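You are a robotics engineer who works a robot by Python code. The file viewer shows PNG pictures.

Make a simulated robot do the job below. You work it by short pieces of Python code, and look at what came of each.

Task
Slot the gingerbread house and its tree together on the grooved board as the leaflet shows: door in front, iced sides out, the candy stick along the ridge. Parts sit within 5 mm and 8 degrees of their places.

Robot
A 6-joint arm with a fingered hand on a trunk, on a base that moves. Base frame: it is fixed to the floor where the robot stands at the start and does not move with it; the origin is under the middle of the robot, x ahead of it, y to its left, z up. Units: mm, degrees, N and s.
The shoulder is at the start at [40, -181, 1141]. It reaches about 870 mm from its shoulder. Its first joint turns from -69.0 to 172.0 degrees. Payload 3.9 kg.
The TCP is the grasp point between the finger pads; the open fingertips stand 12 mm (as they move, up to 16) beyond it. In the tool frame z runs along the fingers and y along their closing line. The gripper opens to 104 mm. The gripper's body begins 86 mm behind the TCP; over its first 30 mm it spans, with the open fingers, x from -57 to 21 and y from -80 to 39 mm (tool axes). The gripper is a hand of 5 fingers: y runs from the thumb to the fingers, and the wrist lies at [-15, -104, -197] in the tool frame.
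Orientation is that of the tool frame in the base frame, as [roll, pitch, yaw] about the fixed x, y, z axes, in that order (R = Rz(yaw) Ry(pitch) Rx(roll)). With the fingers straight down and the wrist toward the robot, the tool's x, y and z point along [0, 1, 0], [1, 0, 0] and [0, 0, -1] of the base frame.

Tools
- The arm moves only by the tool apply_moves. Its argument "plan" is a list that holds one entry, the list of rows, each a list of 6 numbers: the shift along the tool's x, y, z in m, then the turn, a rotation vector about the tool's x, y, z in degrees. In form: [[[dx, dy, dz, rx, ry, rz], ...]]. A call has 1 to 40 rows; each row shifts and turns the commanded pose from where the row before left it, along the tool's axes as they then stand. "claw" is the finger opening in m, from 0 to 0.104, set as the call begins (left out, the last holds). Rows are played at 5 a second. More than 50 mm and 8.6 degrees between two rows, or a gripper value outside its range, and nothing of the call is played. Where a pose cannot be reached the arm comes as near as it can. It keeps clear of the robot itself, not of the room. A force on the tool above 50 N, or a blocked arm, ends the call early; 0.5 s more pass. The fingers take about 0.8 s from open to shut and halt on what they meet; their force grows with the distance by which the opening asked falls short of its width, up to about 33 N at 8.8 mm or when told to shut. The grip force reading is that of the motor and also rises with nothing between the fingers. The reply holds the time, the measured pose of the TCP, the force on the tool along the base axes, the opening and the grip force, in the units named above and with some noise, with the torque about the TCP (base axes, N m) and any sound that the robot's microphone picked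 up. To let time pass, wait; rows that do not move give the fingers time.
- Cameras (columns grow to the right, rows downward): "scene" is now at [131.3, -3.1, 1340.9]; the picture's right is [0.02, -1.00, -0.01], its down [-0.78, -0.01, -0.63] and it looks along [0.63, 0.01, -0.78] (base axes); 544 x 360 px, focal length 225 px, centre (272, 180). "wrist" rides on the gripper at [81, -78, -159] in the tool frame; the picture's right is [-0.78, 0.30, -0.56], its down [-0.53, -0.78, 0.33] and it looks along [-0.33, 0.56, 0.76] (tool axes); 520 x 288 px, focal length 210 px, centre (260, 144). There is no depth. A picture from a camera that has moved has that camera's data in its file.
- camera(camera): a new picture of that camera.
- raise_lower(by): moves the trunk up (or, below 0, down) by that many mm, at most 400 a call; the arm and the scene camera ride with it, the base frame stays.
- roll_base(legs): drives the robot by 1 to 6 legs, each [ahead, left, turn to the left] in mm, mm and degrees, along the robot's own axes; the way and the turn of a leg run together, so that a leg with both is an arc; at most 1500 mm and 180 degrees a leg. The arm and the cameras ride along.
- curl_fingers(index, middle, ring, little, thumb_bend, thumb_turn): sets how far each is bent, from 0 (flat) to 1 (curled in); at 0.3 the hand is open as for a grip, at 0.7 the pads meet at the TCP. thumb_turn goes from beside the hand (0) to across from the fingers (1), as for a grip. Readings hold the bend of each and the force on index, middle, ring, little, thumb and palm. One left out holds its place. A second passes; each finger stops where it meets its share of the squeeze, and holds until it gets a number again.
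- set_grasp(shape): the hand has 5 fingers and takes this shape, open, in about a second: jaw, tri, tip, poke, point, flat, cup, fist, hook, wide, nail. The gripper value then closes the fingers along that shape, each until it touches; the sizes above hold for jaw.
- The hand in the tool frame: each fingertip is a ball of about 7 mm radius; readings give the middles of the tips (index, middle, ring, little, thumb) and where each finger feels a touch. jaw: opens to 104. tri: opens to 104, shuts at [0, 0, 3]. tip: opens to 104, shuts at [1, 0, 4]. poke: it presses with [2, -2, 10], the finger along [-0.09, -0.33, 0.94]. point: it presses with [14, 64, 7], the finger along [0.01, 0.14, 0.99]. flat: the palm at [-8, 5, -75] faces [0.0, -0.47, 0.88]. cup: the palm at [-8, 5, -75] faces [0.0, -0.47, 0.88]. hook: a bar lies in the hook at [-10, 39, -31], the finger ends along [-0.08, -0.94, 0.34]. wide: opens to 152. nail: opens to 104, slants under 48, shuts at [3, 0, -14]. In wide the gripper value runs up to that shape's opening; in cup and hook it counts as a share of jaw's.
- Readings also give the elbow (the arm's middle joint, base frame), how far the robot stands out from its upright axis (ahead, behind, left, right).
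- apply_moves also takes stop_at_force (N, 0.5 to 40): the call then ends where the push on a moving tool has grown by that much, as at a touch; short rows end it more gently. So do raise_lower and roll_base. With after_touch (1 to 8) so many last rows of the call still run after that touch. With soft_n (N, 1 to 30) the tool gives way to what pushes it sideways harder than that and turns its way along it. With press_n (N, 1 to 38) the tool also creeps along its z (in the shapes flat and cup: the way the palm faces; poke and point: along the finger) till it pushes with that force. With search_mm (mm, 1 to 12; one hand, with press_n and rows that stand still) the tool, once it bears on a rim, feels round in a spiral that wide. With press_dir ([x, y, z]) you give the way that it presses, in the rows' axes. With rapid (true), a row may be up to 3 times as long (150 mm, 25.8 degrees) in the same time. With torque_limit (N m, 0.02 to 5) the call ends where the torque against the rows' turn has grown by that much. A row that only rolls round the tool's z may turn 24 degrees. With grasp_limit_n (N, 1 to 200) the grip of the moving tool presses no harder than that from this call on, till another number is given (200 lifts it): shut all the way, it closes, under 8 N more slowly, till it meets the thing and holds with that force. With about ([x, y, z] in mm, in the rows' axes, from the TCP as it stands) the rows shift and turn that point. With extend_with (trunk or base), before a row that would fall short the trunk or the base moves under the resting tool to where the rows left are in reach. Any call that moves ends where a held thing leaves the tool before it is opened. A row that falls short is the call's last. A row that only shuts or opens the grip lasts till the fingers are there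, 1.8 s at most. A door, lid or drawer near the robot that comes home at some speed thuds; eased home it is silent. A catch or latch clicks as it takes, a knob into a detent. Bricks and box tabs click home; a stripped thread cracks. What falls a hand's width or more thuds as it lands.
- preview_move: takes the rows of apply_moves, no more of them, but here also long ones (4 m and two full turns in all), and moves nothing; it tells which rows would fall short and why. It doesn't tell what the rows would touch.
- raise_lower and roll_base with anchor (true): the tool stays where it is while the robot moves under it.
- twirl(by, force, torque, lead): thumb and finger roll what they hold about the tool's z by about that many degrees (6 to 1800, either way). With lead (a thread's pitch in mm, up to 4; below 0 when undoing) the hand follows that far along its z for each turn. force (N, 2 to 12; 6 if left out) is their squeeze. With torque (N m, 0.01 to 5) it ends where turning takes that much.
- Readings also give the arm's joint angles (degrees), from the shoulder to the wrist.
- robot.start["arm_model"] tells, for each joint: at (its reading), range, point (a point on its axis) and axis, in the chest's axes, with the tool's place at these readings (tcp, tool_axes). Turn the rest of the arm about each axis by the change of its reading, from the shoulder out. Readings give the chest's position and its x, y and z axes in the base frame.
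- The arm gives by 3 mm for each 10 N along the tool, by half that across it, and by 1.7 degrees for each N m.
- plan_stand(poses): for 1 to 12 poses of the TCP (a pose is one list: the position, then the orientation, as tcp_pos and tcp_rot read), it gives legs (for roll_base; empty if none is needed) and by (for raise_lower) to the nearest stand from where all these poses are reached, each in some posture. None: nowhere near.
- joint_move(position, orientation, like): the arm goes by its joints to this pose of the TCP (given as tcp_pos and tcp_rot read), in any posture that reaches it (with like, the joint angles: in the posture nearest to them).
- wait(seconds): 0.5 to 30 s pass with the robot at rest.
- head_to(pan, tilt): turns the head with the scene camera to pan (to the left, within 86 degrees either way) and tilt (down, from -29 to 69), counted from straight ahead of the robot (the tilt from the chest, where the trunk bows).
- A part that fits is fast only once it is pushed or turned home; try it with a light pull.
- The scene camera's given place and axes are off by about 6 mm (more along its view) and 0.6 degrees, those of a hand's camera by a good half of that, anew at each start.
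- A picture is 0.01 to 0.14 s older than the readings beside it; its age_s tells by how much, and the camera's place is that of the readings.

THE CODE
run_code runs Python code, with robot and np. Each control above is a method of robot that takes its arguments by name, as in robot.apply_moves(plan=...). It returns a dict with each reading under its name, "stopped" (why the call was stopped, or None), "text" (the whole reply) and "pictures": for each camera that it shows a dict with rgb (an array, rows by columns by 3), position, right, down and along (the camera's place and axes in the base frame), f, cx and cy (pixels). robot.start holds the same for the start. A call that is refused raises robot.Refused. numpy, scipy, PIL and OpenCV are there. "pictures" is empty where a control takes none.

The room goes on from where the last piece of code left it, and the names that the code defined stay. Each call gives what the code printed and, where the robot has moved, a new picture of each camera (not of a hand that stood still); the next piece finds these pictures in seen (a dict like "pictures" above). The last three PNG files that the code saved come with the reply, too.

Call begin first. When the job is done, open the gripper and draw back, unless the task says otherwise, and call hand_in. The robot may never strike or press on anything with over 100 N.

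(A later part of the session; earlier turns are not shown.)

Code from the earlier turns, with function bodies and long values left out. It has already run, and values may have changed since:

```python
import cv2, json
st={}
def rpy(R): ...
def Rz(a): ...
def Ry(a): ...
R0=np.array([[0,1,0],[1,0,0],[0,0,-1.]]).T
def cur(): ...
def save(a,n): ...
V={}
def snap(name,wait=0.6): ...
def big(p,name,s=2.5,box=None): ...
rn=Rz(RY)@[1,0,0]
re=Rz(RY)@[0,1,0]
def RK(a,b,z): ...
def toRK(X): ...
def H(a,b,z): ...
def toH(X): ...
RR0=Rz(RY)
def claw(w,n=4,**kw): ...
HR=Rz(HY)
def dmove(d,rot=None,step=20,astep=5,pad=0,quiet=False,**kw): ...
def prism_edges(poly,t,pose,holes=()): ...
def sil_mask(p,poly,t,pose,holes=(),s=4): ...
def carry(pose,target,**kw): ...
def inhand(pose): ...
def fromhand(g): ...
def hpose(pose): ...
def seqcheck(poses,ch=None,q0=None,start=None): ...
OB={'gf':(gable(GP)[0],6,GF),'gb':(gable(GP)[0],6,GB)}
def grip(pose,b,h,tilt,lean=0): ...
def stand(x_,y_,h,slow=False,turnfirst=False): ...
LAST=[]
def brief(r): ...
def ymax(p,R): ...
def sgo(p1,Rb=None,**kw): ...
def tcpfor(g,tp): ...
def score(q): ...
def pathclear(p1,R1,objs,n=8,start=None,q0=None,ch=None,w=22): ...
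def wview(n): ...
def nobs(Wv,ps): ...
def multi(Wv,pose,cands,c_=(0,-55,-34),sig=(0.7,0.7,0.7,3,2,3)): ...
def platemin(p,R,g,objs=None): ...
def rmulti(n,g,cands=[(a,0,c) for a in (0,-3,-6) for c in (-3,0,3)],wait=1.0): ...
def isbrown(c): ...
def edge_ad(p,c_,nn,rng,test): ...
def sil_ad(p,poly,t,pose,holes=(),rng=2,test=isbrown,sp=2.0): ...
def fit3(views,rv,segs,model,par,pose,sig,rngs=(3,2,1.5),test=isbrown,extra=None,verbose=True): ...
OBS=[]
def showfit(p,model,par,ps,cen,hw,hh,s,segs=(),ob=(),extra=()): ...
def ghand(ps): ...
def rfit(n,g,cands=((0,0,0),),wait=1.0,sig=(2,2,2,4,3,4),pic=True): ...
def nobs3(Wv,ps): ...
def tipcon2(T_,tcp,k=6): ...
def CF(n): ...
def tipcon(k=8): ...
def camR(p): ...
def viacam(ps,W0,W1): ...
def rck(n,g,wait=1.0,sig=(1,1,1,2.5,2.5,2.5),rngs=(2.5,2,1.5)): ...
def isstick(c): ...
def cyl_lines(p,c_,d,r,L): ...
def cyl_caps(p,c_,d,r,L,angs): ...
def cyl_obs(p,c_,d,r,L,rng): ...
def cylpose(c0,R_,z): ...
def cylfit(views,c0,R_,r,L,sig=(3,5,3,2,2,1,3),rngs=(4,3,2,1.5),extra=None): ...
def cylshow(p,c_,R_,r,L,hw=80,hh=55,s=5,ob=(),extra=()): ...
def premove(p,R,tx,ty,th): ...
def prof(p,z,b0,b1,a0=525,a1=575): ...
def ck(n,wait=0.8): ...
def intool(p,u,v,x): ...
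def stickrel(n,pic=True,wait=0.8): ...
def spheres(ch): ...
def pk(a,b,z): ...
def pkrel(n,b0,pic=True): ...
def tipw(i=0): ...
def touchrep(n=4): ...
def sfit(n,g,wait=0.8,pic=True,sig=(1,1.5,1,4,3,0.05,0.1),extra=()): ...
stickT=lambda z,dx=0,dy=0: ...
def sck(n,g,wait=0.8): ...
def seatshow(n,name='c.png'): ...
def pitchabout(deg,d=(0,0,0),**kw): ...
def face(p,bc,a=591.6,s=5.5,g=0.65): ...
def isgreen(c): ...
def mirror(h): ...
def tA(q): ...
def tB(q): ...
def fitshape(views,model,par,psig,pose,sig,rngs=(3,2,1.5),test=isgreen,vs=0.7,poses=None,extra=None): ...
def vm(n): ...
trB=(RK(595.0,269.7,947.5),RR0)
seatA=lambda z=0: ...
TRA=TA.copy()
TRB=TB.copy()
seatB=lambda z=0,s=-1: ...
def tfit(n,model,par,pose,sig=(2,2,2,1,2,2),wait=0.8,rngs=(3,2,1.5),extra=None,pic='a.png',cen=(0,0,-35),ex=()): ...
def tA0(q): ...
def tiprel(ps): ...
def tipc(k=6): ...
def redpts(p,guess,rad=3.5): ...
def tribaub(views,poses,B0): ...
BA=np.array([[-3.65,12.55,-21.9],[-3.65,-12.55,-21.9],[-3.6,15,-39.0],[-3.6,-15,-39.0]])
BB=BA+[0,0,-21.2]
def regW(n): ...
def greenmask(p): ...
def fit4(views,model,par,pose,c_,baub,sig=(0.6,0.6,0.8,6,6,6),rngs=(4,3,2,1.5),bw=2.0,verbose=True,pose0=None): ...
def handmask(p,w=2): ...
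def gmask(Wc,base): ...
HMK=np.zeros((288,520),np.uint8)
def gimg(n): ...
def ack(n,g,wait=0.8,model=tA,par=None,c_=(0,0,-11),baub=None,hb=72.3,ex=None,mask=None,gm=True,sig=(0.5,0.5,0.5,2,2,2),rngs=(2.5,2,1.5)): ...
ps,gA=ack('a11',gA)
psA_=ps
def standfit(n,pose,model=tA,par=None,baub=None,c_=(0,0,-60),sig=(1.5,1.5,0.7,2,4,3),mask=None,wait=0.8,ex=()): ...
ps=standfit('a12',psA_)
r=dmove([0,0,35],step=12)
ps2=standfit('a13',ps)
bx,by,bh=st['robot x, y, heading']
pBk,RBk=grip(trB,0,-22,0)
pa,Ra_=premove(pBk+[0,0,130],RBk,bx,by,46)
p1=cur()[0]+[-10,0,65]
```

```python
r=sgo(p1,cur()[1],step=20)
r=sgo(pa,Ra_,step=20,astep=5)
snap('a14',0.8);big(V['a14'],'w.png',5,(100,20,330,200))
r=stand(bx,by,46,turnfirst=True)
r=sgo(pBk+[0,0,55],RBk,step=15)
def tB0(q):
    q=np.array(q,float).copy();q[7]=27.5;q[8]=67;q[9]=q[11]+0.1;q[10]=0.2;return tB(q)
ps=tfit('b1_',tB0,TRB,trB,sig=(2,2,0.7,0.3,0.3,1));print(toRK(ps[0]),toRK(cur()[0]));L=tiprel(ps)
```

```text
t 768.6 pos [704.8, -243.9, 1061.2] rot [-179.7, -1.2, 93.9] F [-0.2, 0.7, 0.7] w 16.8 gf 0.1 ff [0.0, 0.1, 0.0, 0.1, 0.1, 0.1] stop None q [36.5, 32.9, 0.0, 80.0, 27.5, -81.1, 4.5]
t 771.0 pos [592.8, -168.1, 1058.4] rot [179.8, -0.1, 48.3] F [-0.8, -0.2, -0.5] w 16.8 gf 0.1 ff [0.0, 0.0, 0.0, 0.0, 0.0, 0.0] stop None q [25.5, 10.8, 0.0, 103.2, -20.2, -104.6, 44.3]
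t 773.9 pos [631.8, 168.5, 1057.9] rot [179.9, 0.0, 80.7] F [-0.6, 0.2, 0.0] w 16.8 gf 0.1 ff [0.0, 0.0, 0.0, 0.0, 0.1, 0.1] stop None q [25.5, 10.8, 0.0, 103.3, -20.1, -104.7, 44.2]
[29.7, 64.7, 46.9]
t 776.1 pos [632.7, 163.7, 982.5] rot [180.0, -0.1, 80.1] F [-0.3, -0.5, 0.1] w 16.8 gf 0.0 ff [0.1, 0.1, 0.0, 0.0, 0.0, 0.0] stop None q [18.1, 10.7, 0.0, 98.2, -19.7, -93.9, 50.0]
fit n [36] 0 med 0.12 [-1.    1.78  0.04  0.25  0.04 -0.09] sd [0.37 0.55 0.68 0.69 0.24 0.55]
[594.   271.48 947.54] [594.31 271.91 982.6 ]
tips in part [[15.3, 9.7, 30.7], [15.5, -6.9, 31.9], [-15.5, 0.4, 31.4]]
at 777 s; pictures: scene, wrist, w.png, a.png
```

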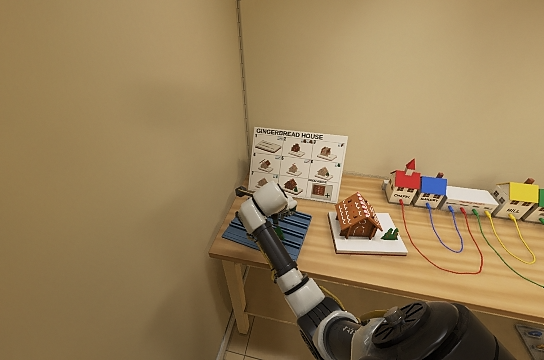

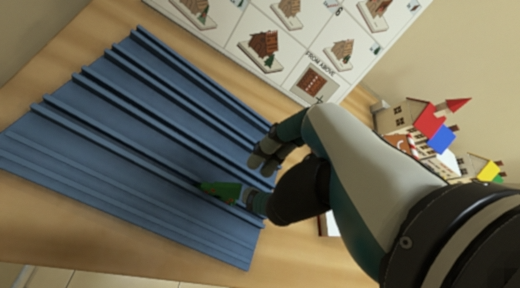

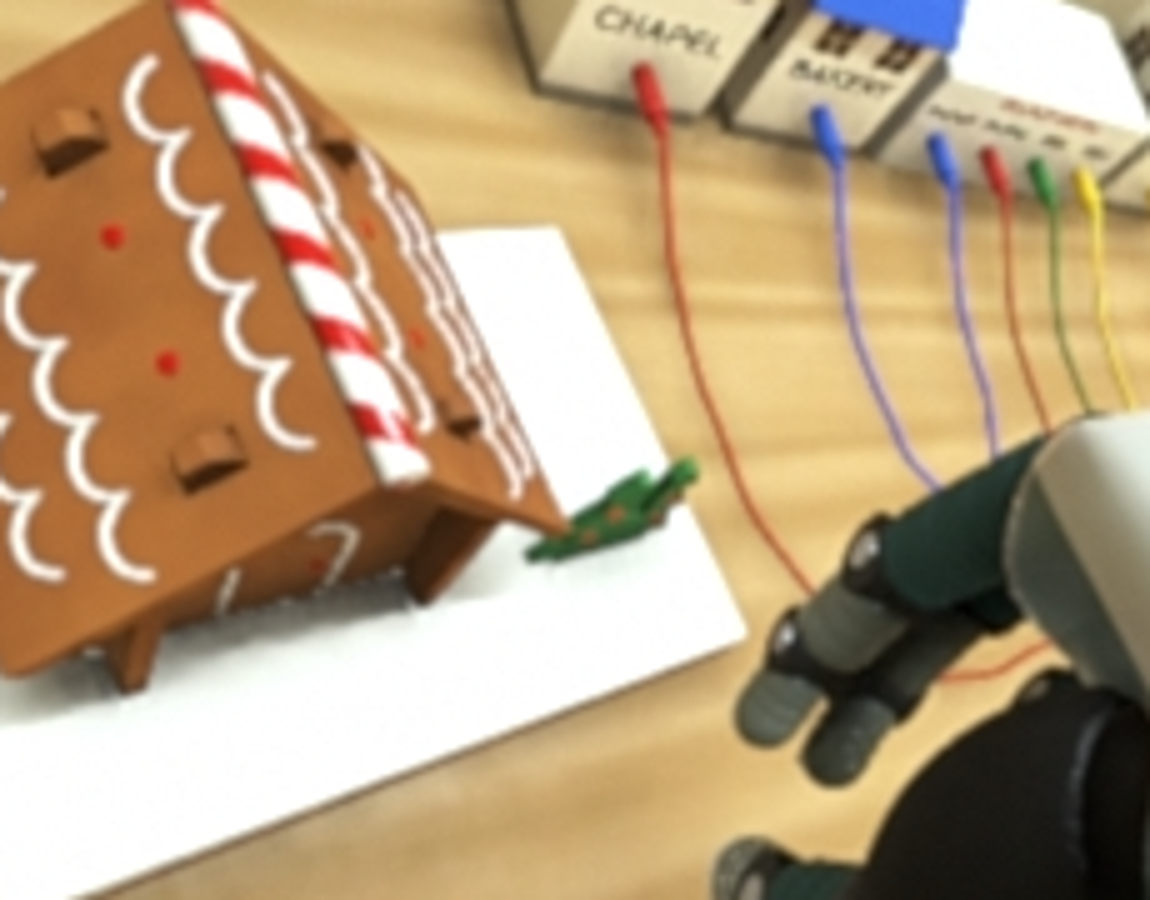

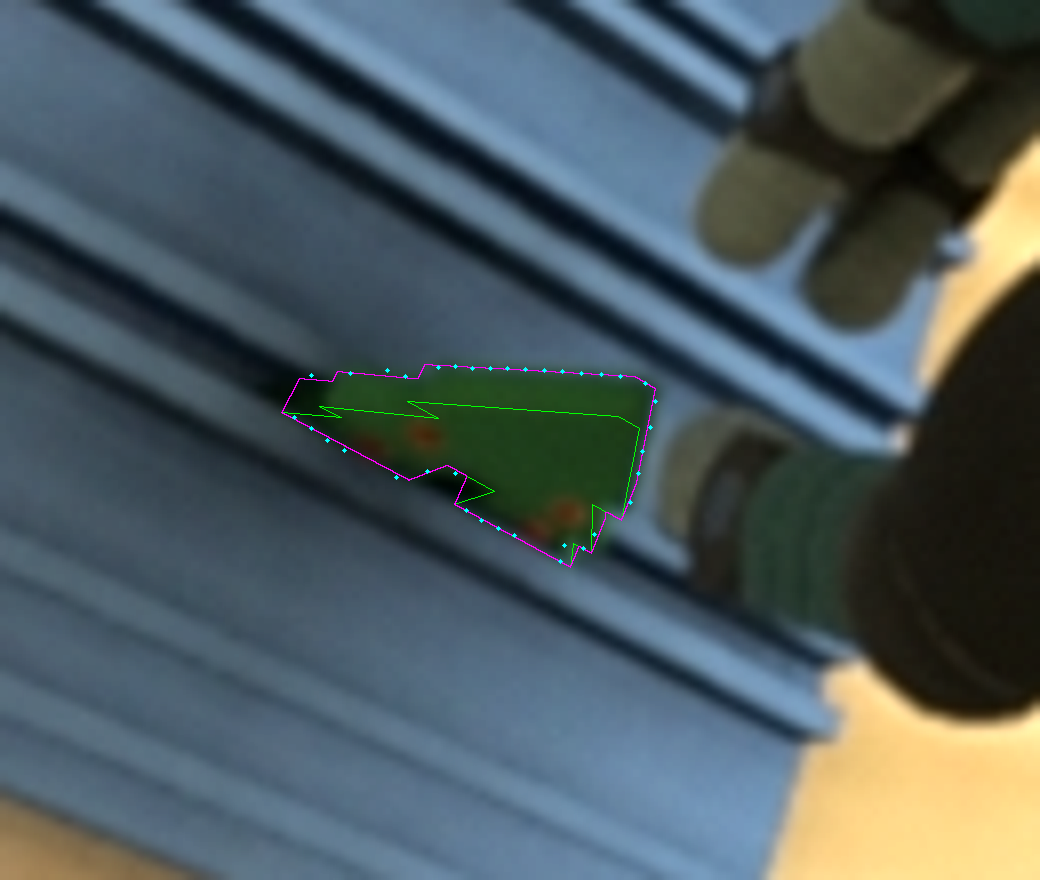

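```python
r=dmove(-0.4*re+[0,0,-36],step=6,stop_at_force=2)
ps=tfit('b2_',tB0,TRB,(RK(594.3,271,947.5),RR0),sig=(2,2,0.5,0.3,0.3,1),pic=None);L=tiprel(ps)
d=L.mean(0);r=dmove(-0.7*np.clip((L[0,0]/4+L[1,0]/4+L[2,0]/2),-2,2)*rn-0.7*np.clip((cur()[0]-ps[0])@re,-2,2)*re+[0,0,-20.5-d[2]],step=2,stop_at_force=2)
ps=tfit('b3_',tB0,TRB,(RK(594.3,271,947.5),RR0),sig=(2,2,0.5,0.3,0.3,1));print(toRK(ps[0]),toRK(cur()[0]));L=tiprel(ps)
```

```text
t 778.7 pos [633.2, 161.4, 948.0] rot [180.0, -0.1, 80.1] F [0.5, -0.4, 0.5] w 16.8 gf 0.1 ff [0.1, 0.0, 0.1, 0.1, 0.0, 0.0] stop None q [15.8, 10.4, 0.0, 94.5, -20.0, -88.5, 52.5]
fit n [36] 0 med 0.22 [-0.09 -1.23  0.22  0.12  0.13 -0.48] sd [0.43 0.38 0.64 0.34 0.3  0.79]
tips in part [[16.1, 9.3, -3.6], [16.4, -7.3, -2.5], [-14.7, -0.3, -3.0]]
t 782.0 pos [632.0, 162.0, 929.1] rot [180.0, -0.1, 80.1] F [0.1, 0.1, 0.4] w 16.8 gf 0.0 ff [0.0, 0.0, 0.0, 0.0, 0.1, 0.0] stop None q [14.7, 9.7, 0.0, 92.5, -20.8, -85.6, 53.7]
fit n [33] 0 med 0.21 [ 0.52 -1.01  0.13  0.12  0.04 -0.18] sd [0.43 0.36 0.52 0.34 0.27 0.77]
[594.82 269.99 947.63] [594.05 269.93 929.1 ]
tips in part [[14.3, 9.1, -22.8], [14.5, -7.5, -21.7], [-16.6, -0.3, -22.1]]
at 783 s; pictures: scene, wrist, a.png
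```

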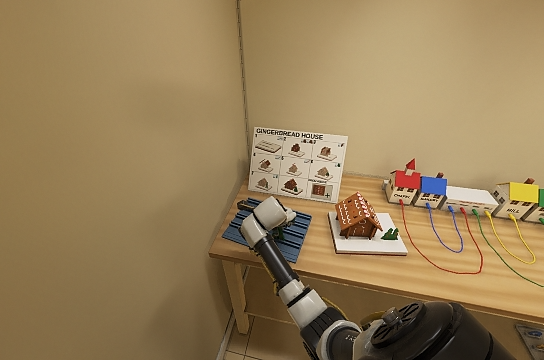

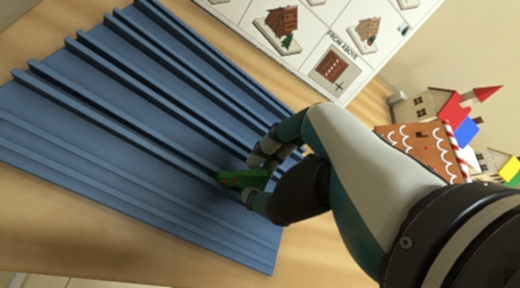

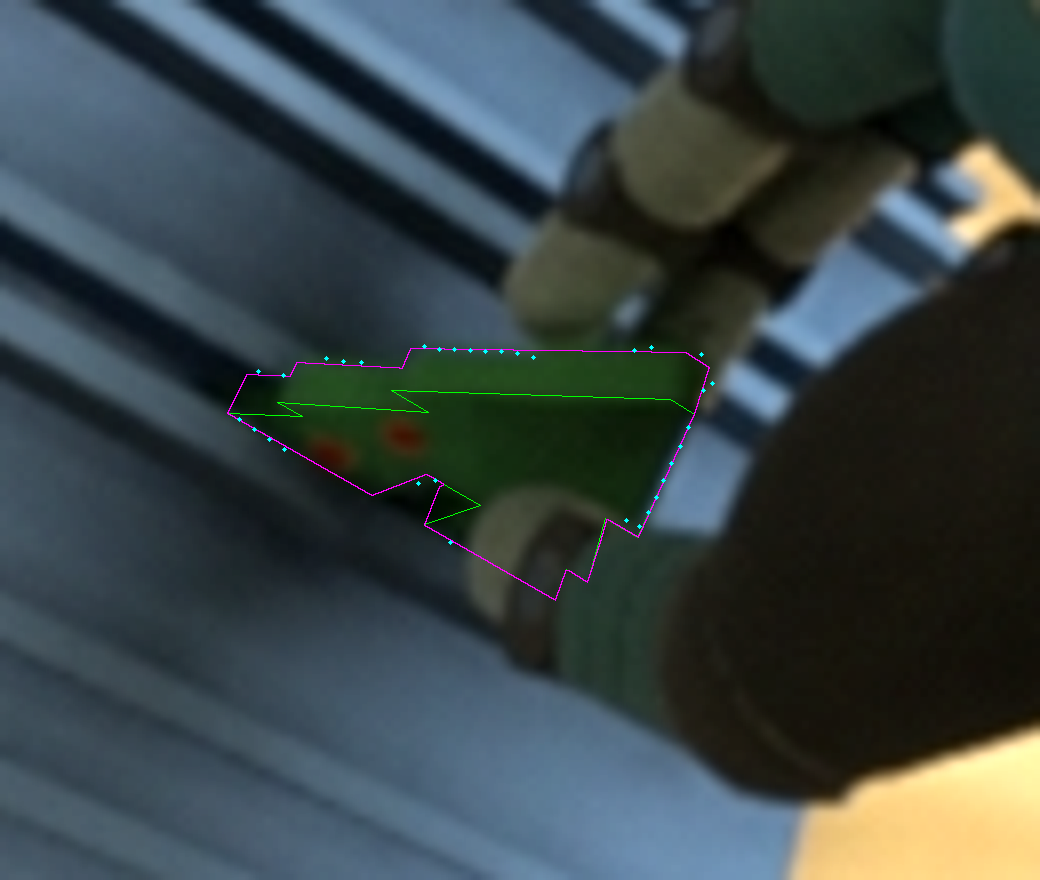

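```python
r=dmove(0.9*rn+[0,0,1.0],step=1)
r=claw(12,3);r=claw(0,7,grasp_limit_n=10);brief(r);touchrep(2)
ps=tfit('b4_',tB0,TRB,(RK(594.6,270,947.5),RR0),sig=(1.5,1.5,0.5,0.5,0.7,1.5),pic='b.png');L=tiprel(ps);gB=inhand(ps);print(gB[0],rpy(R0@gB[1]))
r=dmove([0,0,28],step=4,stop_at_force=4)
Wv=ck('b5_');Wv['mask']=HMK
ps=fit4([Wv],tB,TRB,fromhand(gB),(0,0,-21),BB[[0,2]],sig=(0.5,0.5,0.5,2,2,2),rngs=(3,2,1.5));L=tiprel(ps);gB=inhand(ps);print(gB[0],rpy(R0@gB[1]),st['finger forces'])
save(np.clip(showfit(Wv,tB,TRB,ps,(0,0,-45),45,35,12,(),OBS[0])*1.5,0,255).astype(np.uint8),'a.png')
```

```text
t 783.3 pos [633.1, 162.3, 931.6] rot [180.0, -0.1, 80.1] F [0.0, -0.8, -0.8] w 16.8 gf 0.0 ff [0.0, 0.0, 0.0, 0.0, 0.1, 0.0] stop None q [14.9, 9.9, 0.0, 92.5, -20.6, -85.7, 53.6]
t 786.6 pos [633.2, 162.4, 931.5] rot [180.0, -0.1, 80.1] F [0.3, -0.1, -0.3] w 1.9 gf 10.2 ff [5.5, 4.1, 0.0, 0.1, 9.4, 0.1] stop None q [14.9, 9.9, 0.0, 92.5, -20.6, -85.7, 53.6]
touch-tip [[0.2, -4.2, -0.7], [-0.3, -5.5, -0.7], [0.4, 6.6, -0.5]] tips [[8.0, 6.7, 4.5], [-9.0, 8.7, 4.4], [-0.2, -10.4, 3.5]] [5.6, 4.0, 0.1, 0.0, 9.4, 0.1] [0.1, -0.16, 0.17] 1.9
fit n [29] 0 med 0.17 [-0.18 -1.26  0.07  0.4  -0.27 -0.48] sd [0.48 0.55 0.5  0.86 0.4  0.85]
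tips in part [[7.2, 9.8, -20.7], [9.4, -7.1, -20.5], [-9.8, 1.4, -19.5]]
[ -1.86  -0.73 -16.08] [ 0.31 -0.26 -0.65]
t 790.2 pos [632.6, 162.0, 960.4] rot [180.0, -0.1, 80.1] F [-0.4, -1.1, 0.0] w 1.6 gf 10.1 ff [5.5, 4.4, 0.1, 0.1, 10.0, 0.0] stop None q [16.4, 10.5, 0.0, 95.9, -19.9, -90.3, 51.7]
fit n [48] 2 med 0.21 [-0.19  0.16 -0.17 -1.53  2.32  2.15] sd [0.28 0.28 0.44 0.5  0.35 0.56]
tips in part [[7.7, 9.4, -19.9], [9.3, -7.7, -20.1], [-9.6, 1.6, -19.7]]
[ -1.13  -0.07 -15.89] [-1.19  2.07  1.49] [5.5, 4.4, 0.0, 0.0, 9.9, 0.0]
at 791 s; pictures: scene, wrist, b.png, a.png
```

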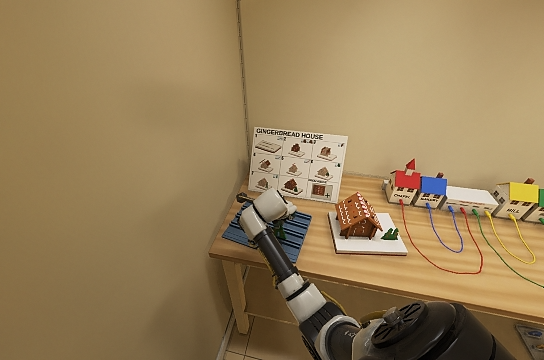

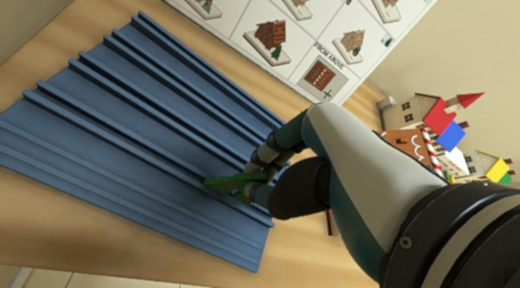

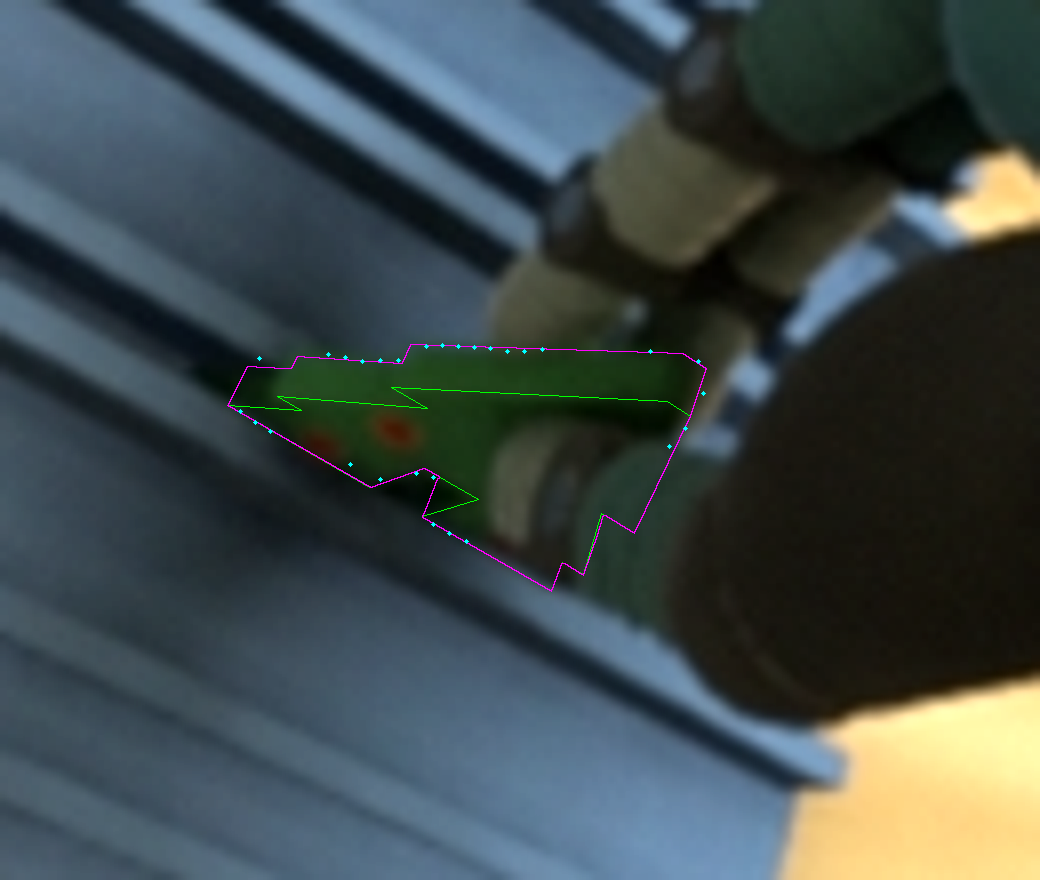

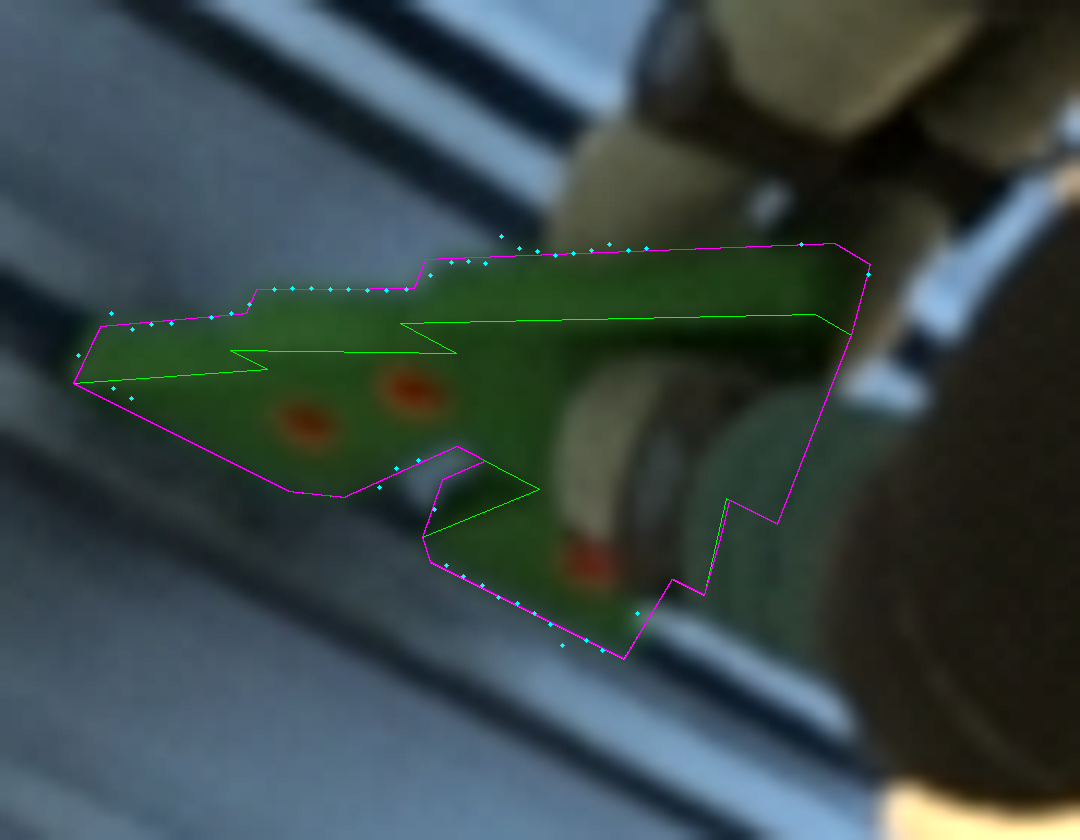

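```python
psA=OB['tA'][2];AC=np.array([-52.1,-116.5])
seatB=lambda z=0:(H(*AC,81.2+z),HR@Rz(-90))
pBp,RBp=grip(seatB(0),0,-20,0);print(pBp)
bx,by,bh=st['robot x, y, heading'];p0,Ra=cur();p1=p0+[10,0,70]
for h in (15,18,21):
  for dx in (0,-20):
    pa,Ra_=premove(pBp+[dx,0,148],RBp,bx,by,h);print(h,dx,pa,rpy(Ra_),round(ymax(pa,Ra_)));seqcheck([(p1,Ra),(pa,Ra_)])
```

```text
[ 714.55 -244.46  946.93]
15 0 [ 774.67  162.83 1094.93] [180.     0.    41.92] 305
   [ 641.6  162.6 1028.8] 15.3 [ 22.82  12.95  99.86 -17.45 -99.72  47.59]
   [ 774.67  162.83 1094.93] 12.9 [ 58.82  15.05  45.4  -29.2  -98.43  76.28]
15 -20 [ 757.67  152.3  1094.93] [180.     0.    41.92] 294
   [ 641.6  162.6 1028.8] 15.3 [ 22.82  12.95  99.86 -17.45 -99.72  47.59]
   [ 757.67  152.3  1094.93] 11.0 [  53.85   15.56   55.    -28.29 -102.98   74.53]
18 0 [ 778.78  123.71 1094.93] [180.     0.    38.92] 265
   [ 641.6  162.6 1028.8] 15.3 [ 22.82  12.95  99.86 -17.45 -99.72  47.59]
   [ 778.78  123.71 1094.93] 11.5 [  55.77   18.89   50.19  -26.63 -100.94   75.99]
18 -20 [ 761.25  114.08 1094.93] [180.     0.    38.92] 255
   [ 641.6  162.6 1028.8] 15.3 [ 22.82  12.95  99.86 -17.45 -99.72  47.59]
   [ 761.25  114.08 1094.93] 9.1 [  51.01   19.58   59.13  -25.43 -105.32   74.8 ]
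21 0 [ 780.84   84.43 1094.93] [180.     0.    35.92] 225
   [ 641.6  162.6 1028.8] 15.3 [ 22.82  12.95  99.86 -17.45 -99.72  47.59]
   [ 780.84   84.43 1094.93] 9.8 [  52.62   22.95   54.62  -23.62 -103.37   76.17]
21 -20 [ 762.84   75.72 1094.93] [180.     0.    35.92] 216
   [ 641.6  162.6 1028.8] 15.3 [ 22.82  12.95  99.86 -17.45 -99.72  47.59]
   [ 762.84   75.72 1094.93] 7.1 [  47.95   23.85   63.09  -22.06 -107.66   75.57]
at 791 s; pictures: none, as the robot has not moved
```

```python
r=sgo(p1,Ra,step=10)
pa,Ra_=premove(pBp+[-10,0,150],RBp,bx,by,16)
r=sgo(pa,Ra_,step=10,astep=3)
Wv=ck('b6_');Wv['mask']=HMK
ps=fit4([Wv],tB,TRB,fromhand(gB),(0,0,-20),BB[[0,2,3]],sig=(0.5,0.5,0.5,3,3,3),rngs=(3,2,1.5));L=tiprel(ps);gB=inhand(ps);print(gB[0],rpy(R0@gB[1]),st['finger forces'],'bottom z',(ps[0]+ps[1]@[0,0,-79])[2])
save(np.clip(showfit(Wv,tB,TRB,ps,(0,0,-45),45,35,12,(),OBS[0])*1.2,0,255).astype(np.uint8),'a.png')
```

```text
t 792.9 pos [643.3, 160.5, 1030.1] rot [180.0, -0.1, 80.1] F [0.2, -0.3, 0.1] w 0.9 gf 9.6 ff [5.4, 4.0, 0.0, 0.0, 9.4, 0.0] stop None q [23.0, 12.8, 0.0, 100.6, -17.9, -100.4, 47.2]
t 796.4 pos [766.7, 146.6, 1097.6] rot [179.9, 0.0, 40.9] F [0.1, 0.0, 0.7] w 1.4 gf 10.1 ff [6.1, 3.7, 0.0, 0.0, 10.1, 0.0] stop None q [54.6, 16.2, 0.0, 54.3, -28.4, -103.0, 74.8]
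fit n [61] 3 med 0.16 [-0.56  0.32 -0.59  0.27 -1.24  2.85] sd [0.27 0.26 0.45 0.36 0.25 0.39]
tips in part [[8.3, 9.5, -19.7], [9.5, -8.5, -19.7], [-8.9, 1.7, -18.9]]
[ -0.96  -1.09 -15.32] [-0.85  0.88  4.36] [6.1, 3.7, 0.0, 0.0, 10.0, 0.0] bottom z 1033.6504764309718
at 797 s; pictures: scene, wrist, a.png
```

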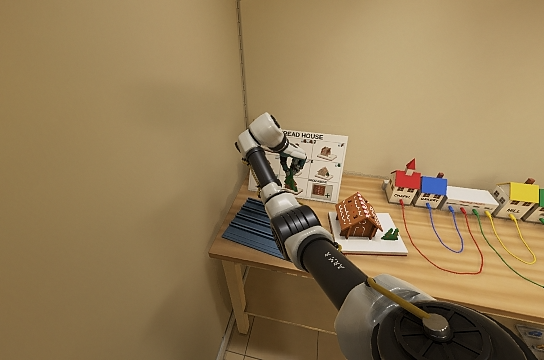

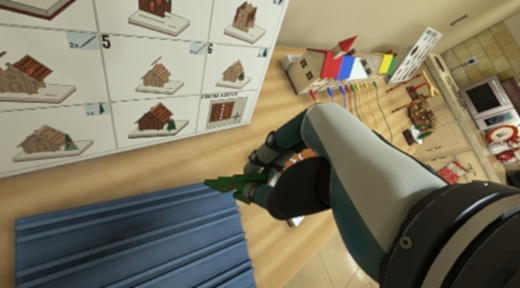

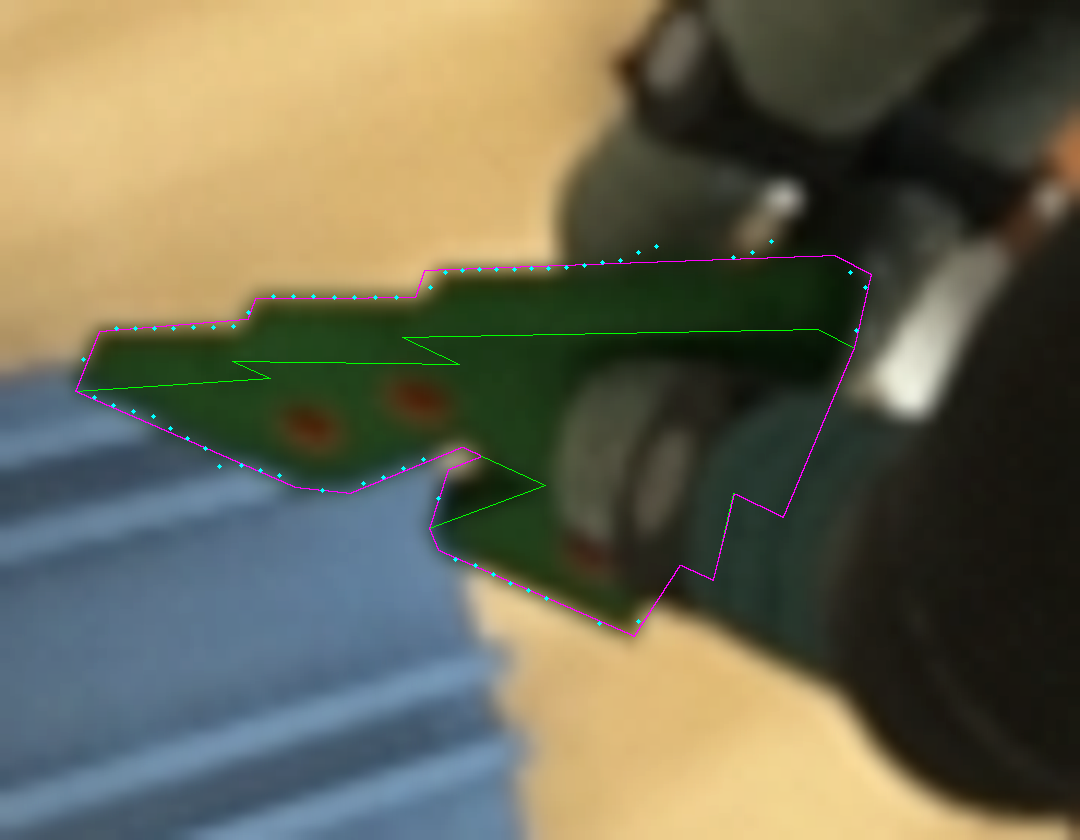

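```python
r=stand(bx,by,16,slow=True,turnfirst=True)
pT,RT2=tcpfor(gB,seatB(80));print(toH(cur()[0]),toH(pT));pathclear(pT,RT2,OB,w=2)
r=sgo(pT,RT2,step=8,astep=1.5,stop_at_force=3)
def edgesA(ps=None):
    return prism_edges(tA(TRA)[0],6,psA if ps is None else ps,())
def maskA(Wc):
    m=HMK.copy();m|=cv2.dilate(sil_mask(Wc,tA(TRA)[0],6,psA,s=1),np.ones((5,5),np.uint8));return m
def bck(n,g,**kw):
    ps,g=ack(n,g,model=tB,par=TRB,c_=(0,0,-20),baub=BB[[0,2]],hb=79,ex=edgesA(),mask=maskA,gm=False,**kw)
    print('    slot top',toH(ps[0]+ps[1]@[0,0,-51]),'lift',round(toH(ps[0])[2]-81.2,1));return ps,g
ps,gB=bck('b7_',gB,sig=(0.5,0.5,0.5,3,3,3),rngs=(3,2,1.5))
Wc=LAST[0];save(showfit(Wc,tB,TRB,ps,(0,0,-70),60,45,9,(),OBS[0],edgesA()),'a.png')
```

```text
t 802.0 pos [701.0, -248.0, 1096.2] rot [180.0, 0.1, 9.6] F [-0.7, -0.1, -0.1] w 0.6 gf 10.6 ff [6.3, 3.5, 0.0, 0.0, 10.0, 0.0] stop None q [54.9, 16.1, 0.0, 53.7, -28.5, -102.9, 75.0]
[26.1, 67.9, 16.0]
[ -66.06 -117.6   213.97] [ -51.   -117.89  145.91]
arm (168, 'stick', 'drum', np.float64(1.0)) hand (75.1, 'tA', 'middle', np.float64(1.0)) q [ 56.  15.  38. -30. -92.  86.]
t 805.7 pos [716.3, -244.6, 1028.4] rot [179.0, -0.9, 5.6] F [0.0, 0.5, -0.4] w 0.6 gf 9.6 ff [6.3, 3.5, 0.1, 0.1, 10.1, 0.0] stop None q [55.5, 14.4, 0.0, 39.3, -30.0, -93.0, 86.3]
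reg 56 0.06 [ 2.06 -0.92  0.71 -0.04 -0.   -0.02]
fit n [46] 2 med 0.14 [-0.02  0.25 -0.1   0.5  -0.2   1.16] sd [0.25 0.25 0.43 0.41 0.28 0.56]
    (array([ -50.34, -116.39,  162.31]), array([  0.39,  -0.46, -88.96])) bottom [ -49.79 -117.02   83.32] in hand [ -0.89  -1.19 -15.23] [-0.33  0.69  5.52] [6.3, 3.5, 0.0, 0.1, 10.0, 0.1] [-0.16, 0.2, -0.01]
    slot top [ -49.98 -116.79  111.31] lift 81.1
at 807 s; pictures: scene, wrist, b.png, a.png
```

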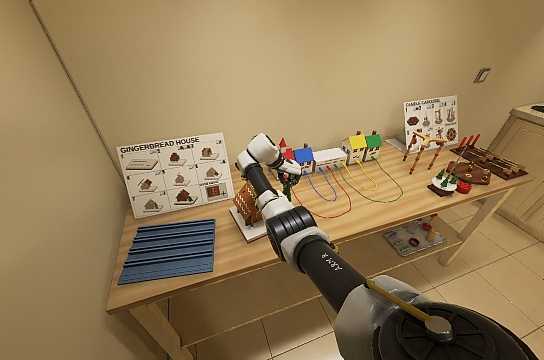

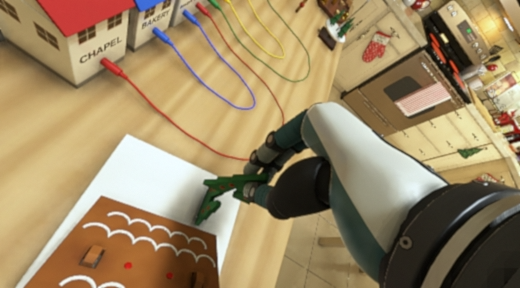

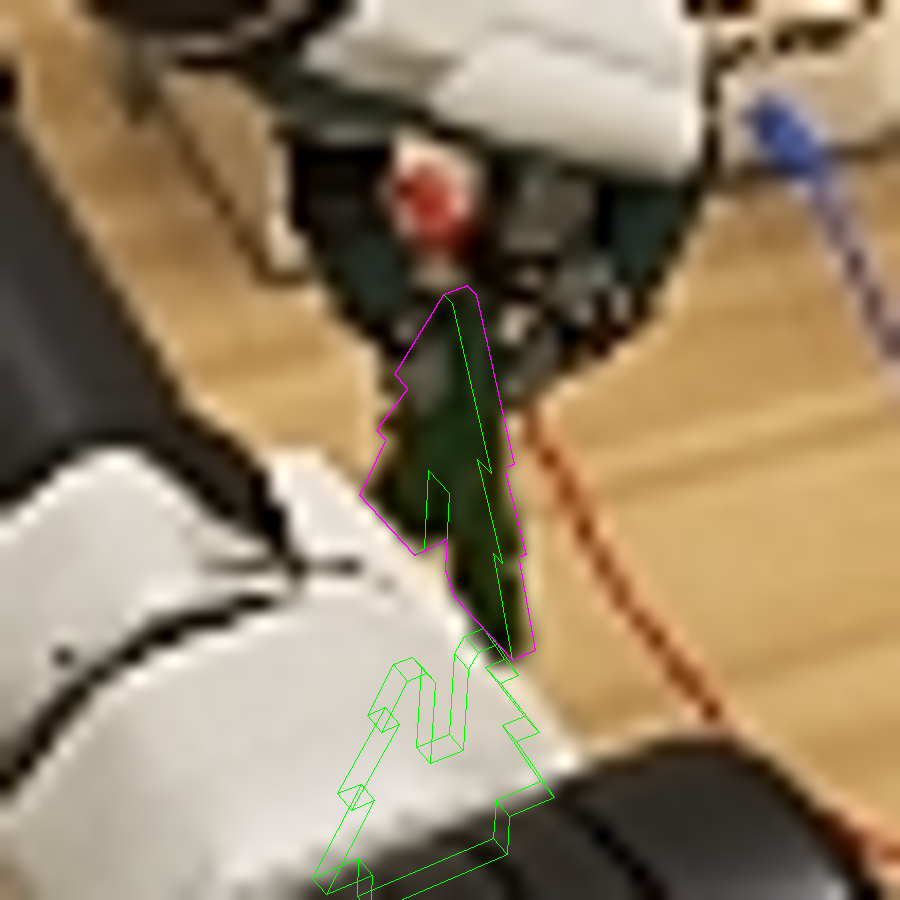

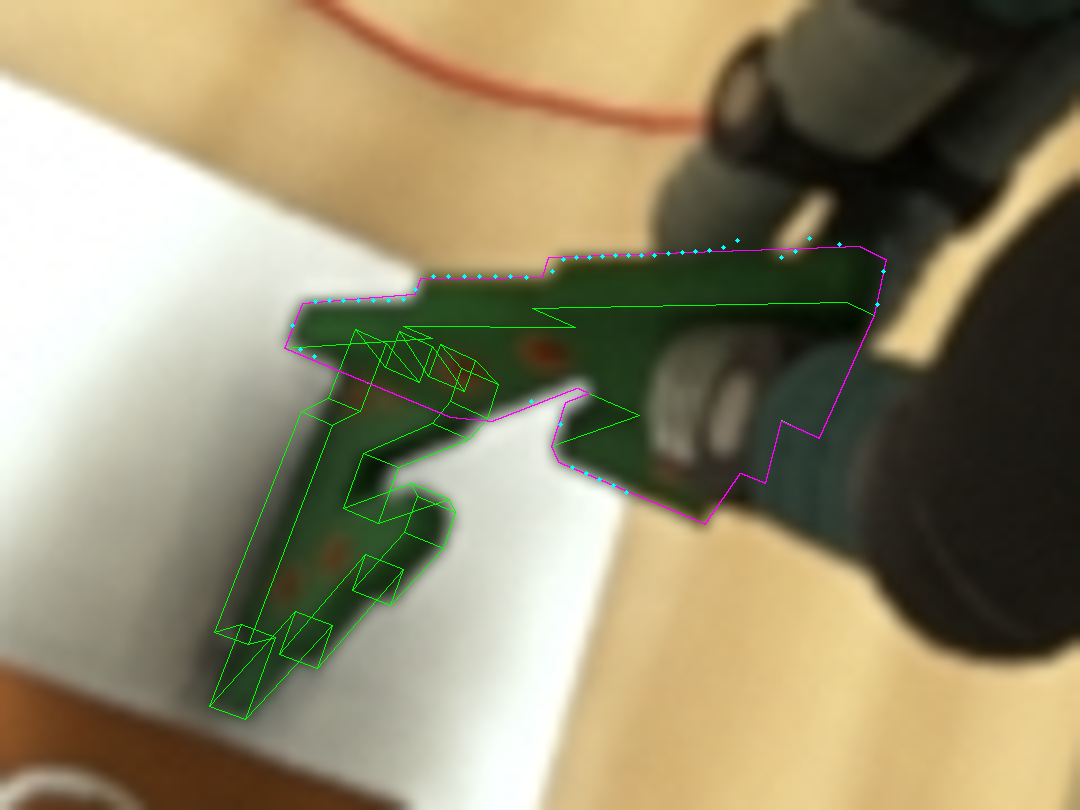

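```python
import inspect
r=carry(ps,seatB(66),step=4,stop_at_force=2,pad=2) if False else carry(ps,seatB(66),step=4,stop_at_force=2)
ps,gB=bck('b_66',gB)
```

```text
t 807.7 pos [714.4, -245.2, 1011.9] rot [179.5, -0.8, 4.6] F [0.1, -0.3, 0.2] w 0.0 gf 9.6 ff [5.9, 3.4, 0.0, 0.0, 9.3, 0.0] stop None q [55.1, 14.4, 0.0, 37.2, -29.4, -91.5, 88.4]
reg 55 0.07 [ 1.52 -0.31  0.58 -0.04 -0.01  0.01]
fit n [45] 2 med 0.13 [-0.14 -0.01 -0.02  0.84 -0.69  1.57] sd [0.24 0.27 0.43 0.43 0.24 0.45]
    (array([ -52.51, -116.63,  146.18]), array([  1.29,  -0.64, -88.47])) bottom [ -50.7  -117.47   67.2 ] in hand [ -1.23  -1.53 -15.2 ] [ 0.52 -0.01  7.09] [5.9, 3.3, 0.1, 0.0, 9.4, 0.0] [-0.03, 0.07, -0.22]
    slot top [ -51.34 -117.17   95.19] lift 65.0
at 809 s; pictures: scene, wrist, a.png, b.png
```

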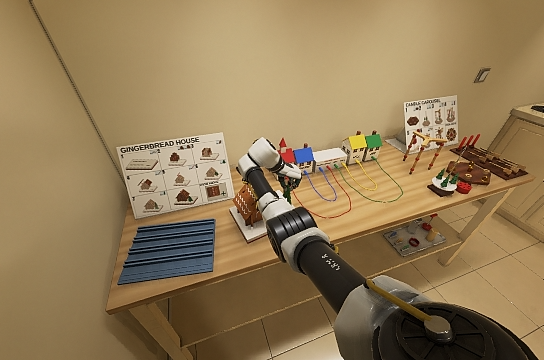

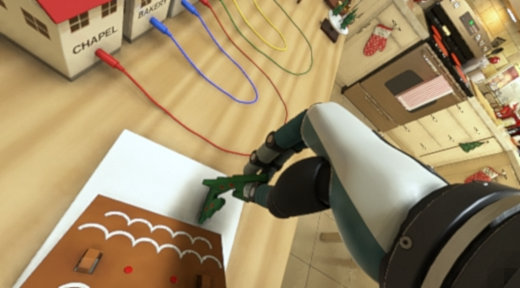

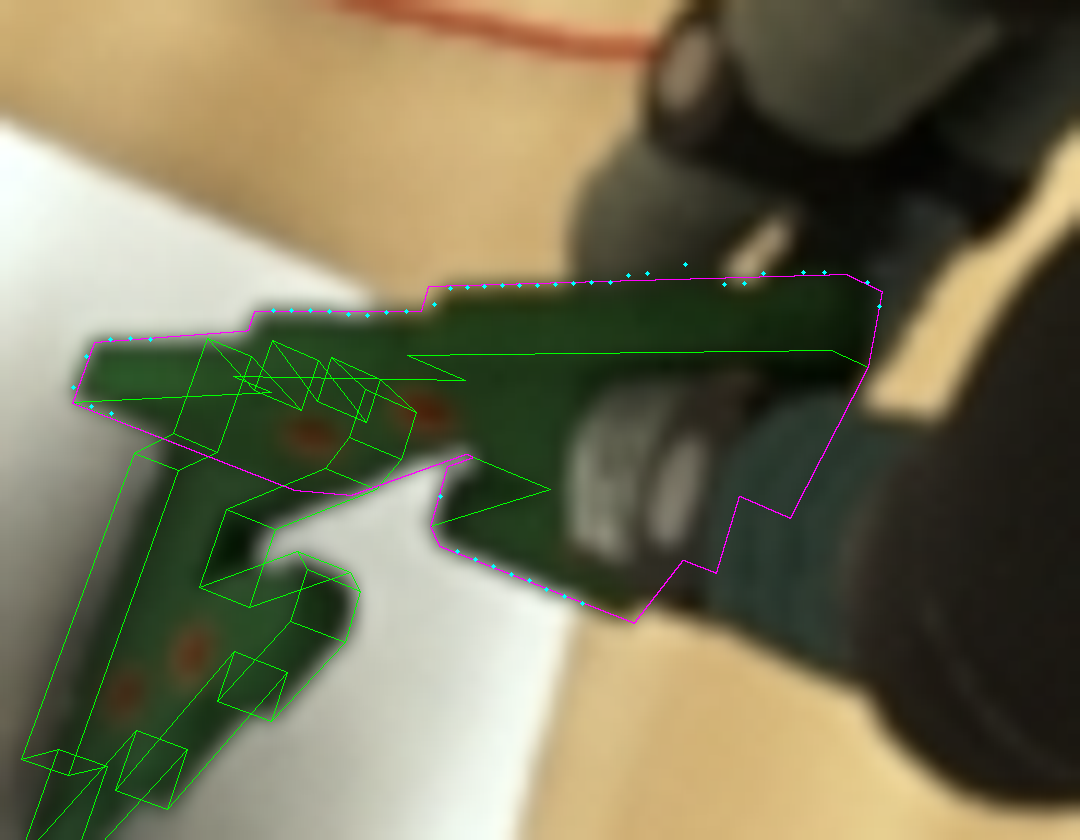

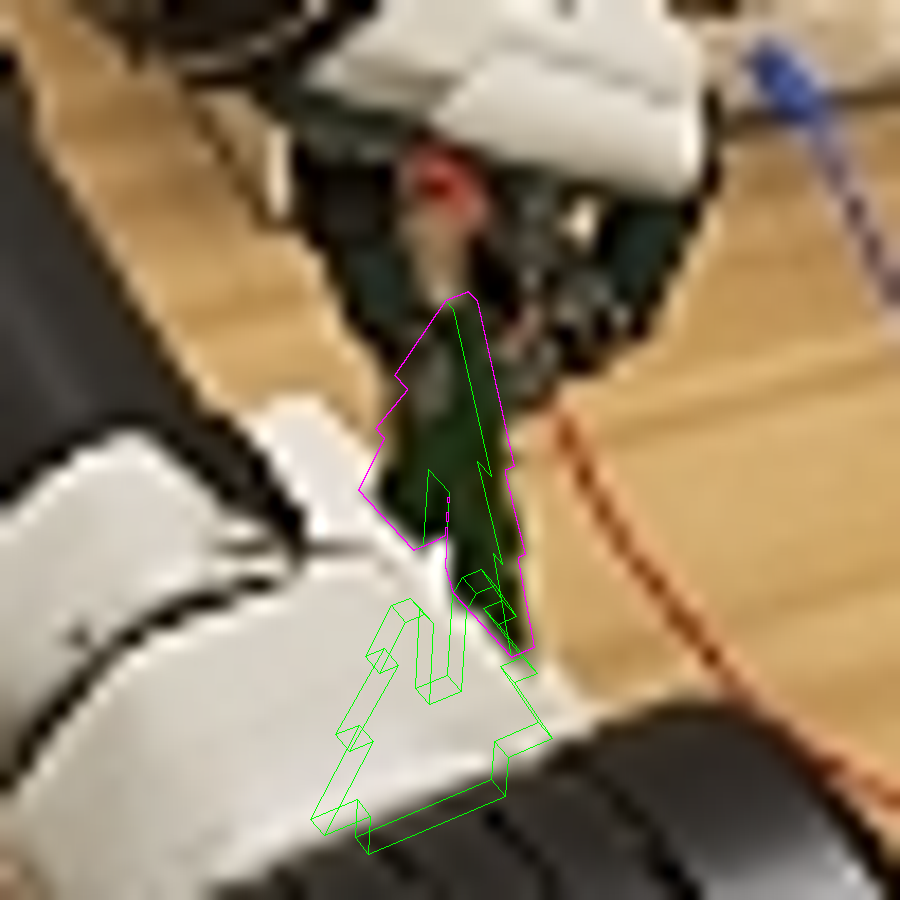

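```python
r=carry(ps,seatB(62),step=2,stop_at_force=2)
ps,gB=bck('b_62',gB)
r=carry(ps,seatB(36),step=3,stop_at_force=1.5)
ps,gB=bck('b_36',gB)
```

```text
t 809.3 pos [714.0, -245.3, 1010.1] rot [-179.8, 0.6, 3.5] F [-0.6, -0.9, 0.8] w 0.1 gf 9.9 ff [6.4, 3.3, 0.0, 0.0, 10.0, 0.0] stop None q [57.9, 14.3, 0.0, 31.7, -29.4, -90.9, 89.6]
reg 57 0.06 [ 1.29 -0.89  0.6  -0.03 -0.   -0.02]
fit n [34] 2 med 0.1 [ 0.06  0.04  0.04  0.05  0.6  -0.49] sd [0.23 0.28 0.43 0.47 0.26 0.55]
    (array([ -52.03, -117.23,  143.19]), array([ -0.1 ,   0.81, -90.2 ])) bottom [ -52.16 -116.11   64.19] in hand [ -1.18  -1.27 -15.25] [0.57 0.59 6.61] [6.5, 3.4, 0.0, 0.0, 9.9, 0.1] [0.08, -0.25, -0.36]
    slot top [ -52.12 -116.51   92.19] lift 62.0
t 812.5 pos [714.4, -244.0, 983.1] rot [179.3, 0.9, 3.4] F [-0.2, -0.6, 0.3] w 0.1 gf 9.7 ff [6.4, 3.3, 0.0, 0.0, 9.9, 0.0] stop None q [58.9, 13.6, 0.0, 24.5, -31.0, -85.9, 93.1]
reg 51 0.07 [ 2.18 -0.49  0.7  -0.05  0.01  0.04]
fit n [32] 2 med 0.22 [-0.05  0.01 -0.07  0.13  0.05 -0.1 ] sd [0.25 0.3  0.44 0.56 0.28 0.48]
    (array([ -50.99, -115.82,  116.96]), array([ -0.27,  -0.11, -90.37])) bottom [ -51.36 -115.97   37.96] in hand [ -1.22  -1.29 -15.18] [0.7  0.64 6.51] [6.4, 3.3, 0.0, 0.0, 10.0, 0.1] [0.06, -0.09, 0.01]
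    slot top [ -51.23 -115.92   65.96] lift 35.8
at 813 s; pictures: scene, wrist, a.png, b.png
```

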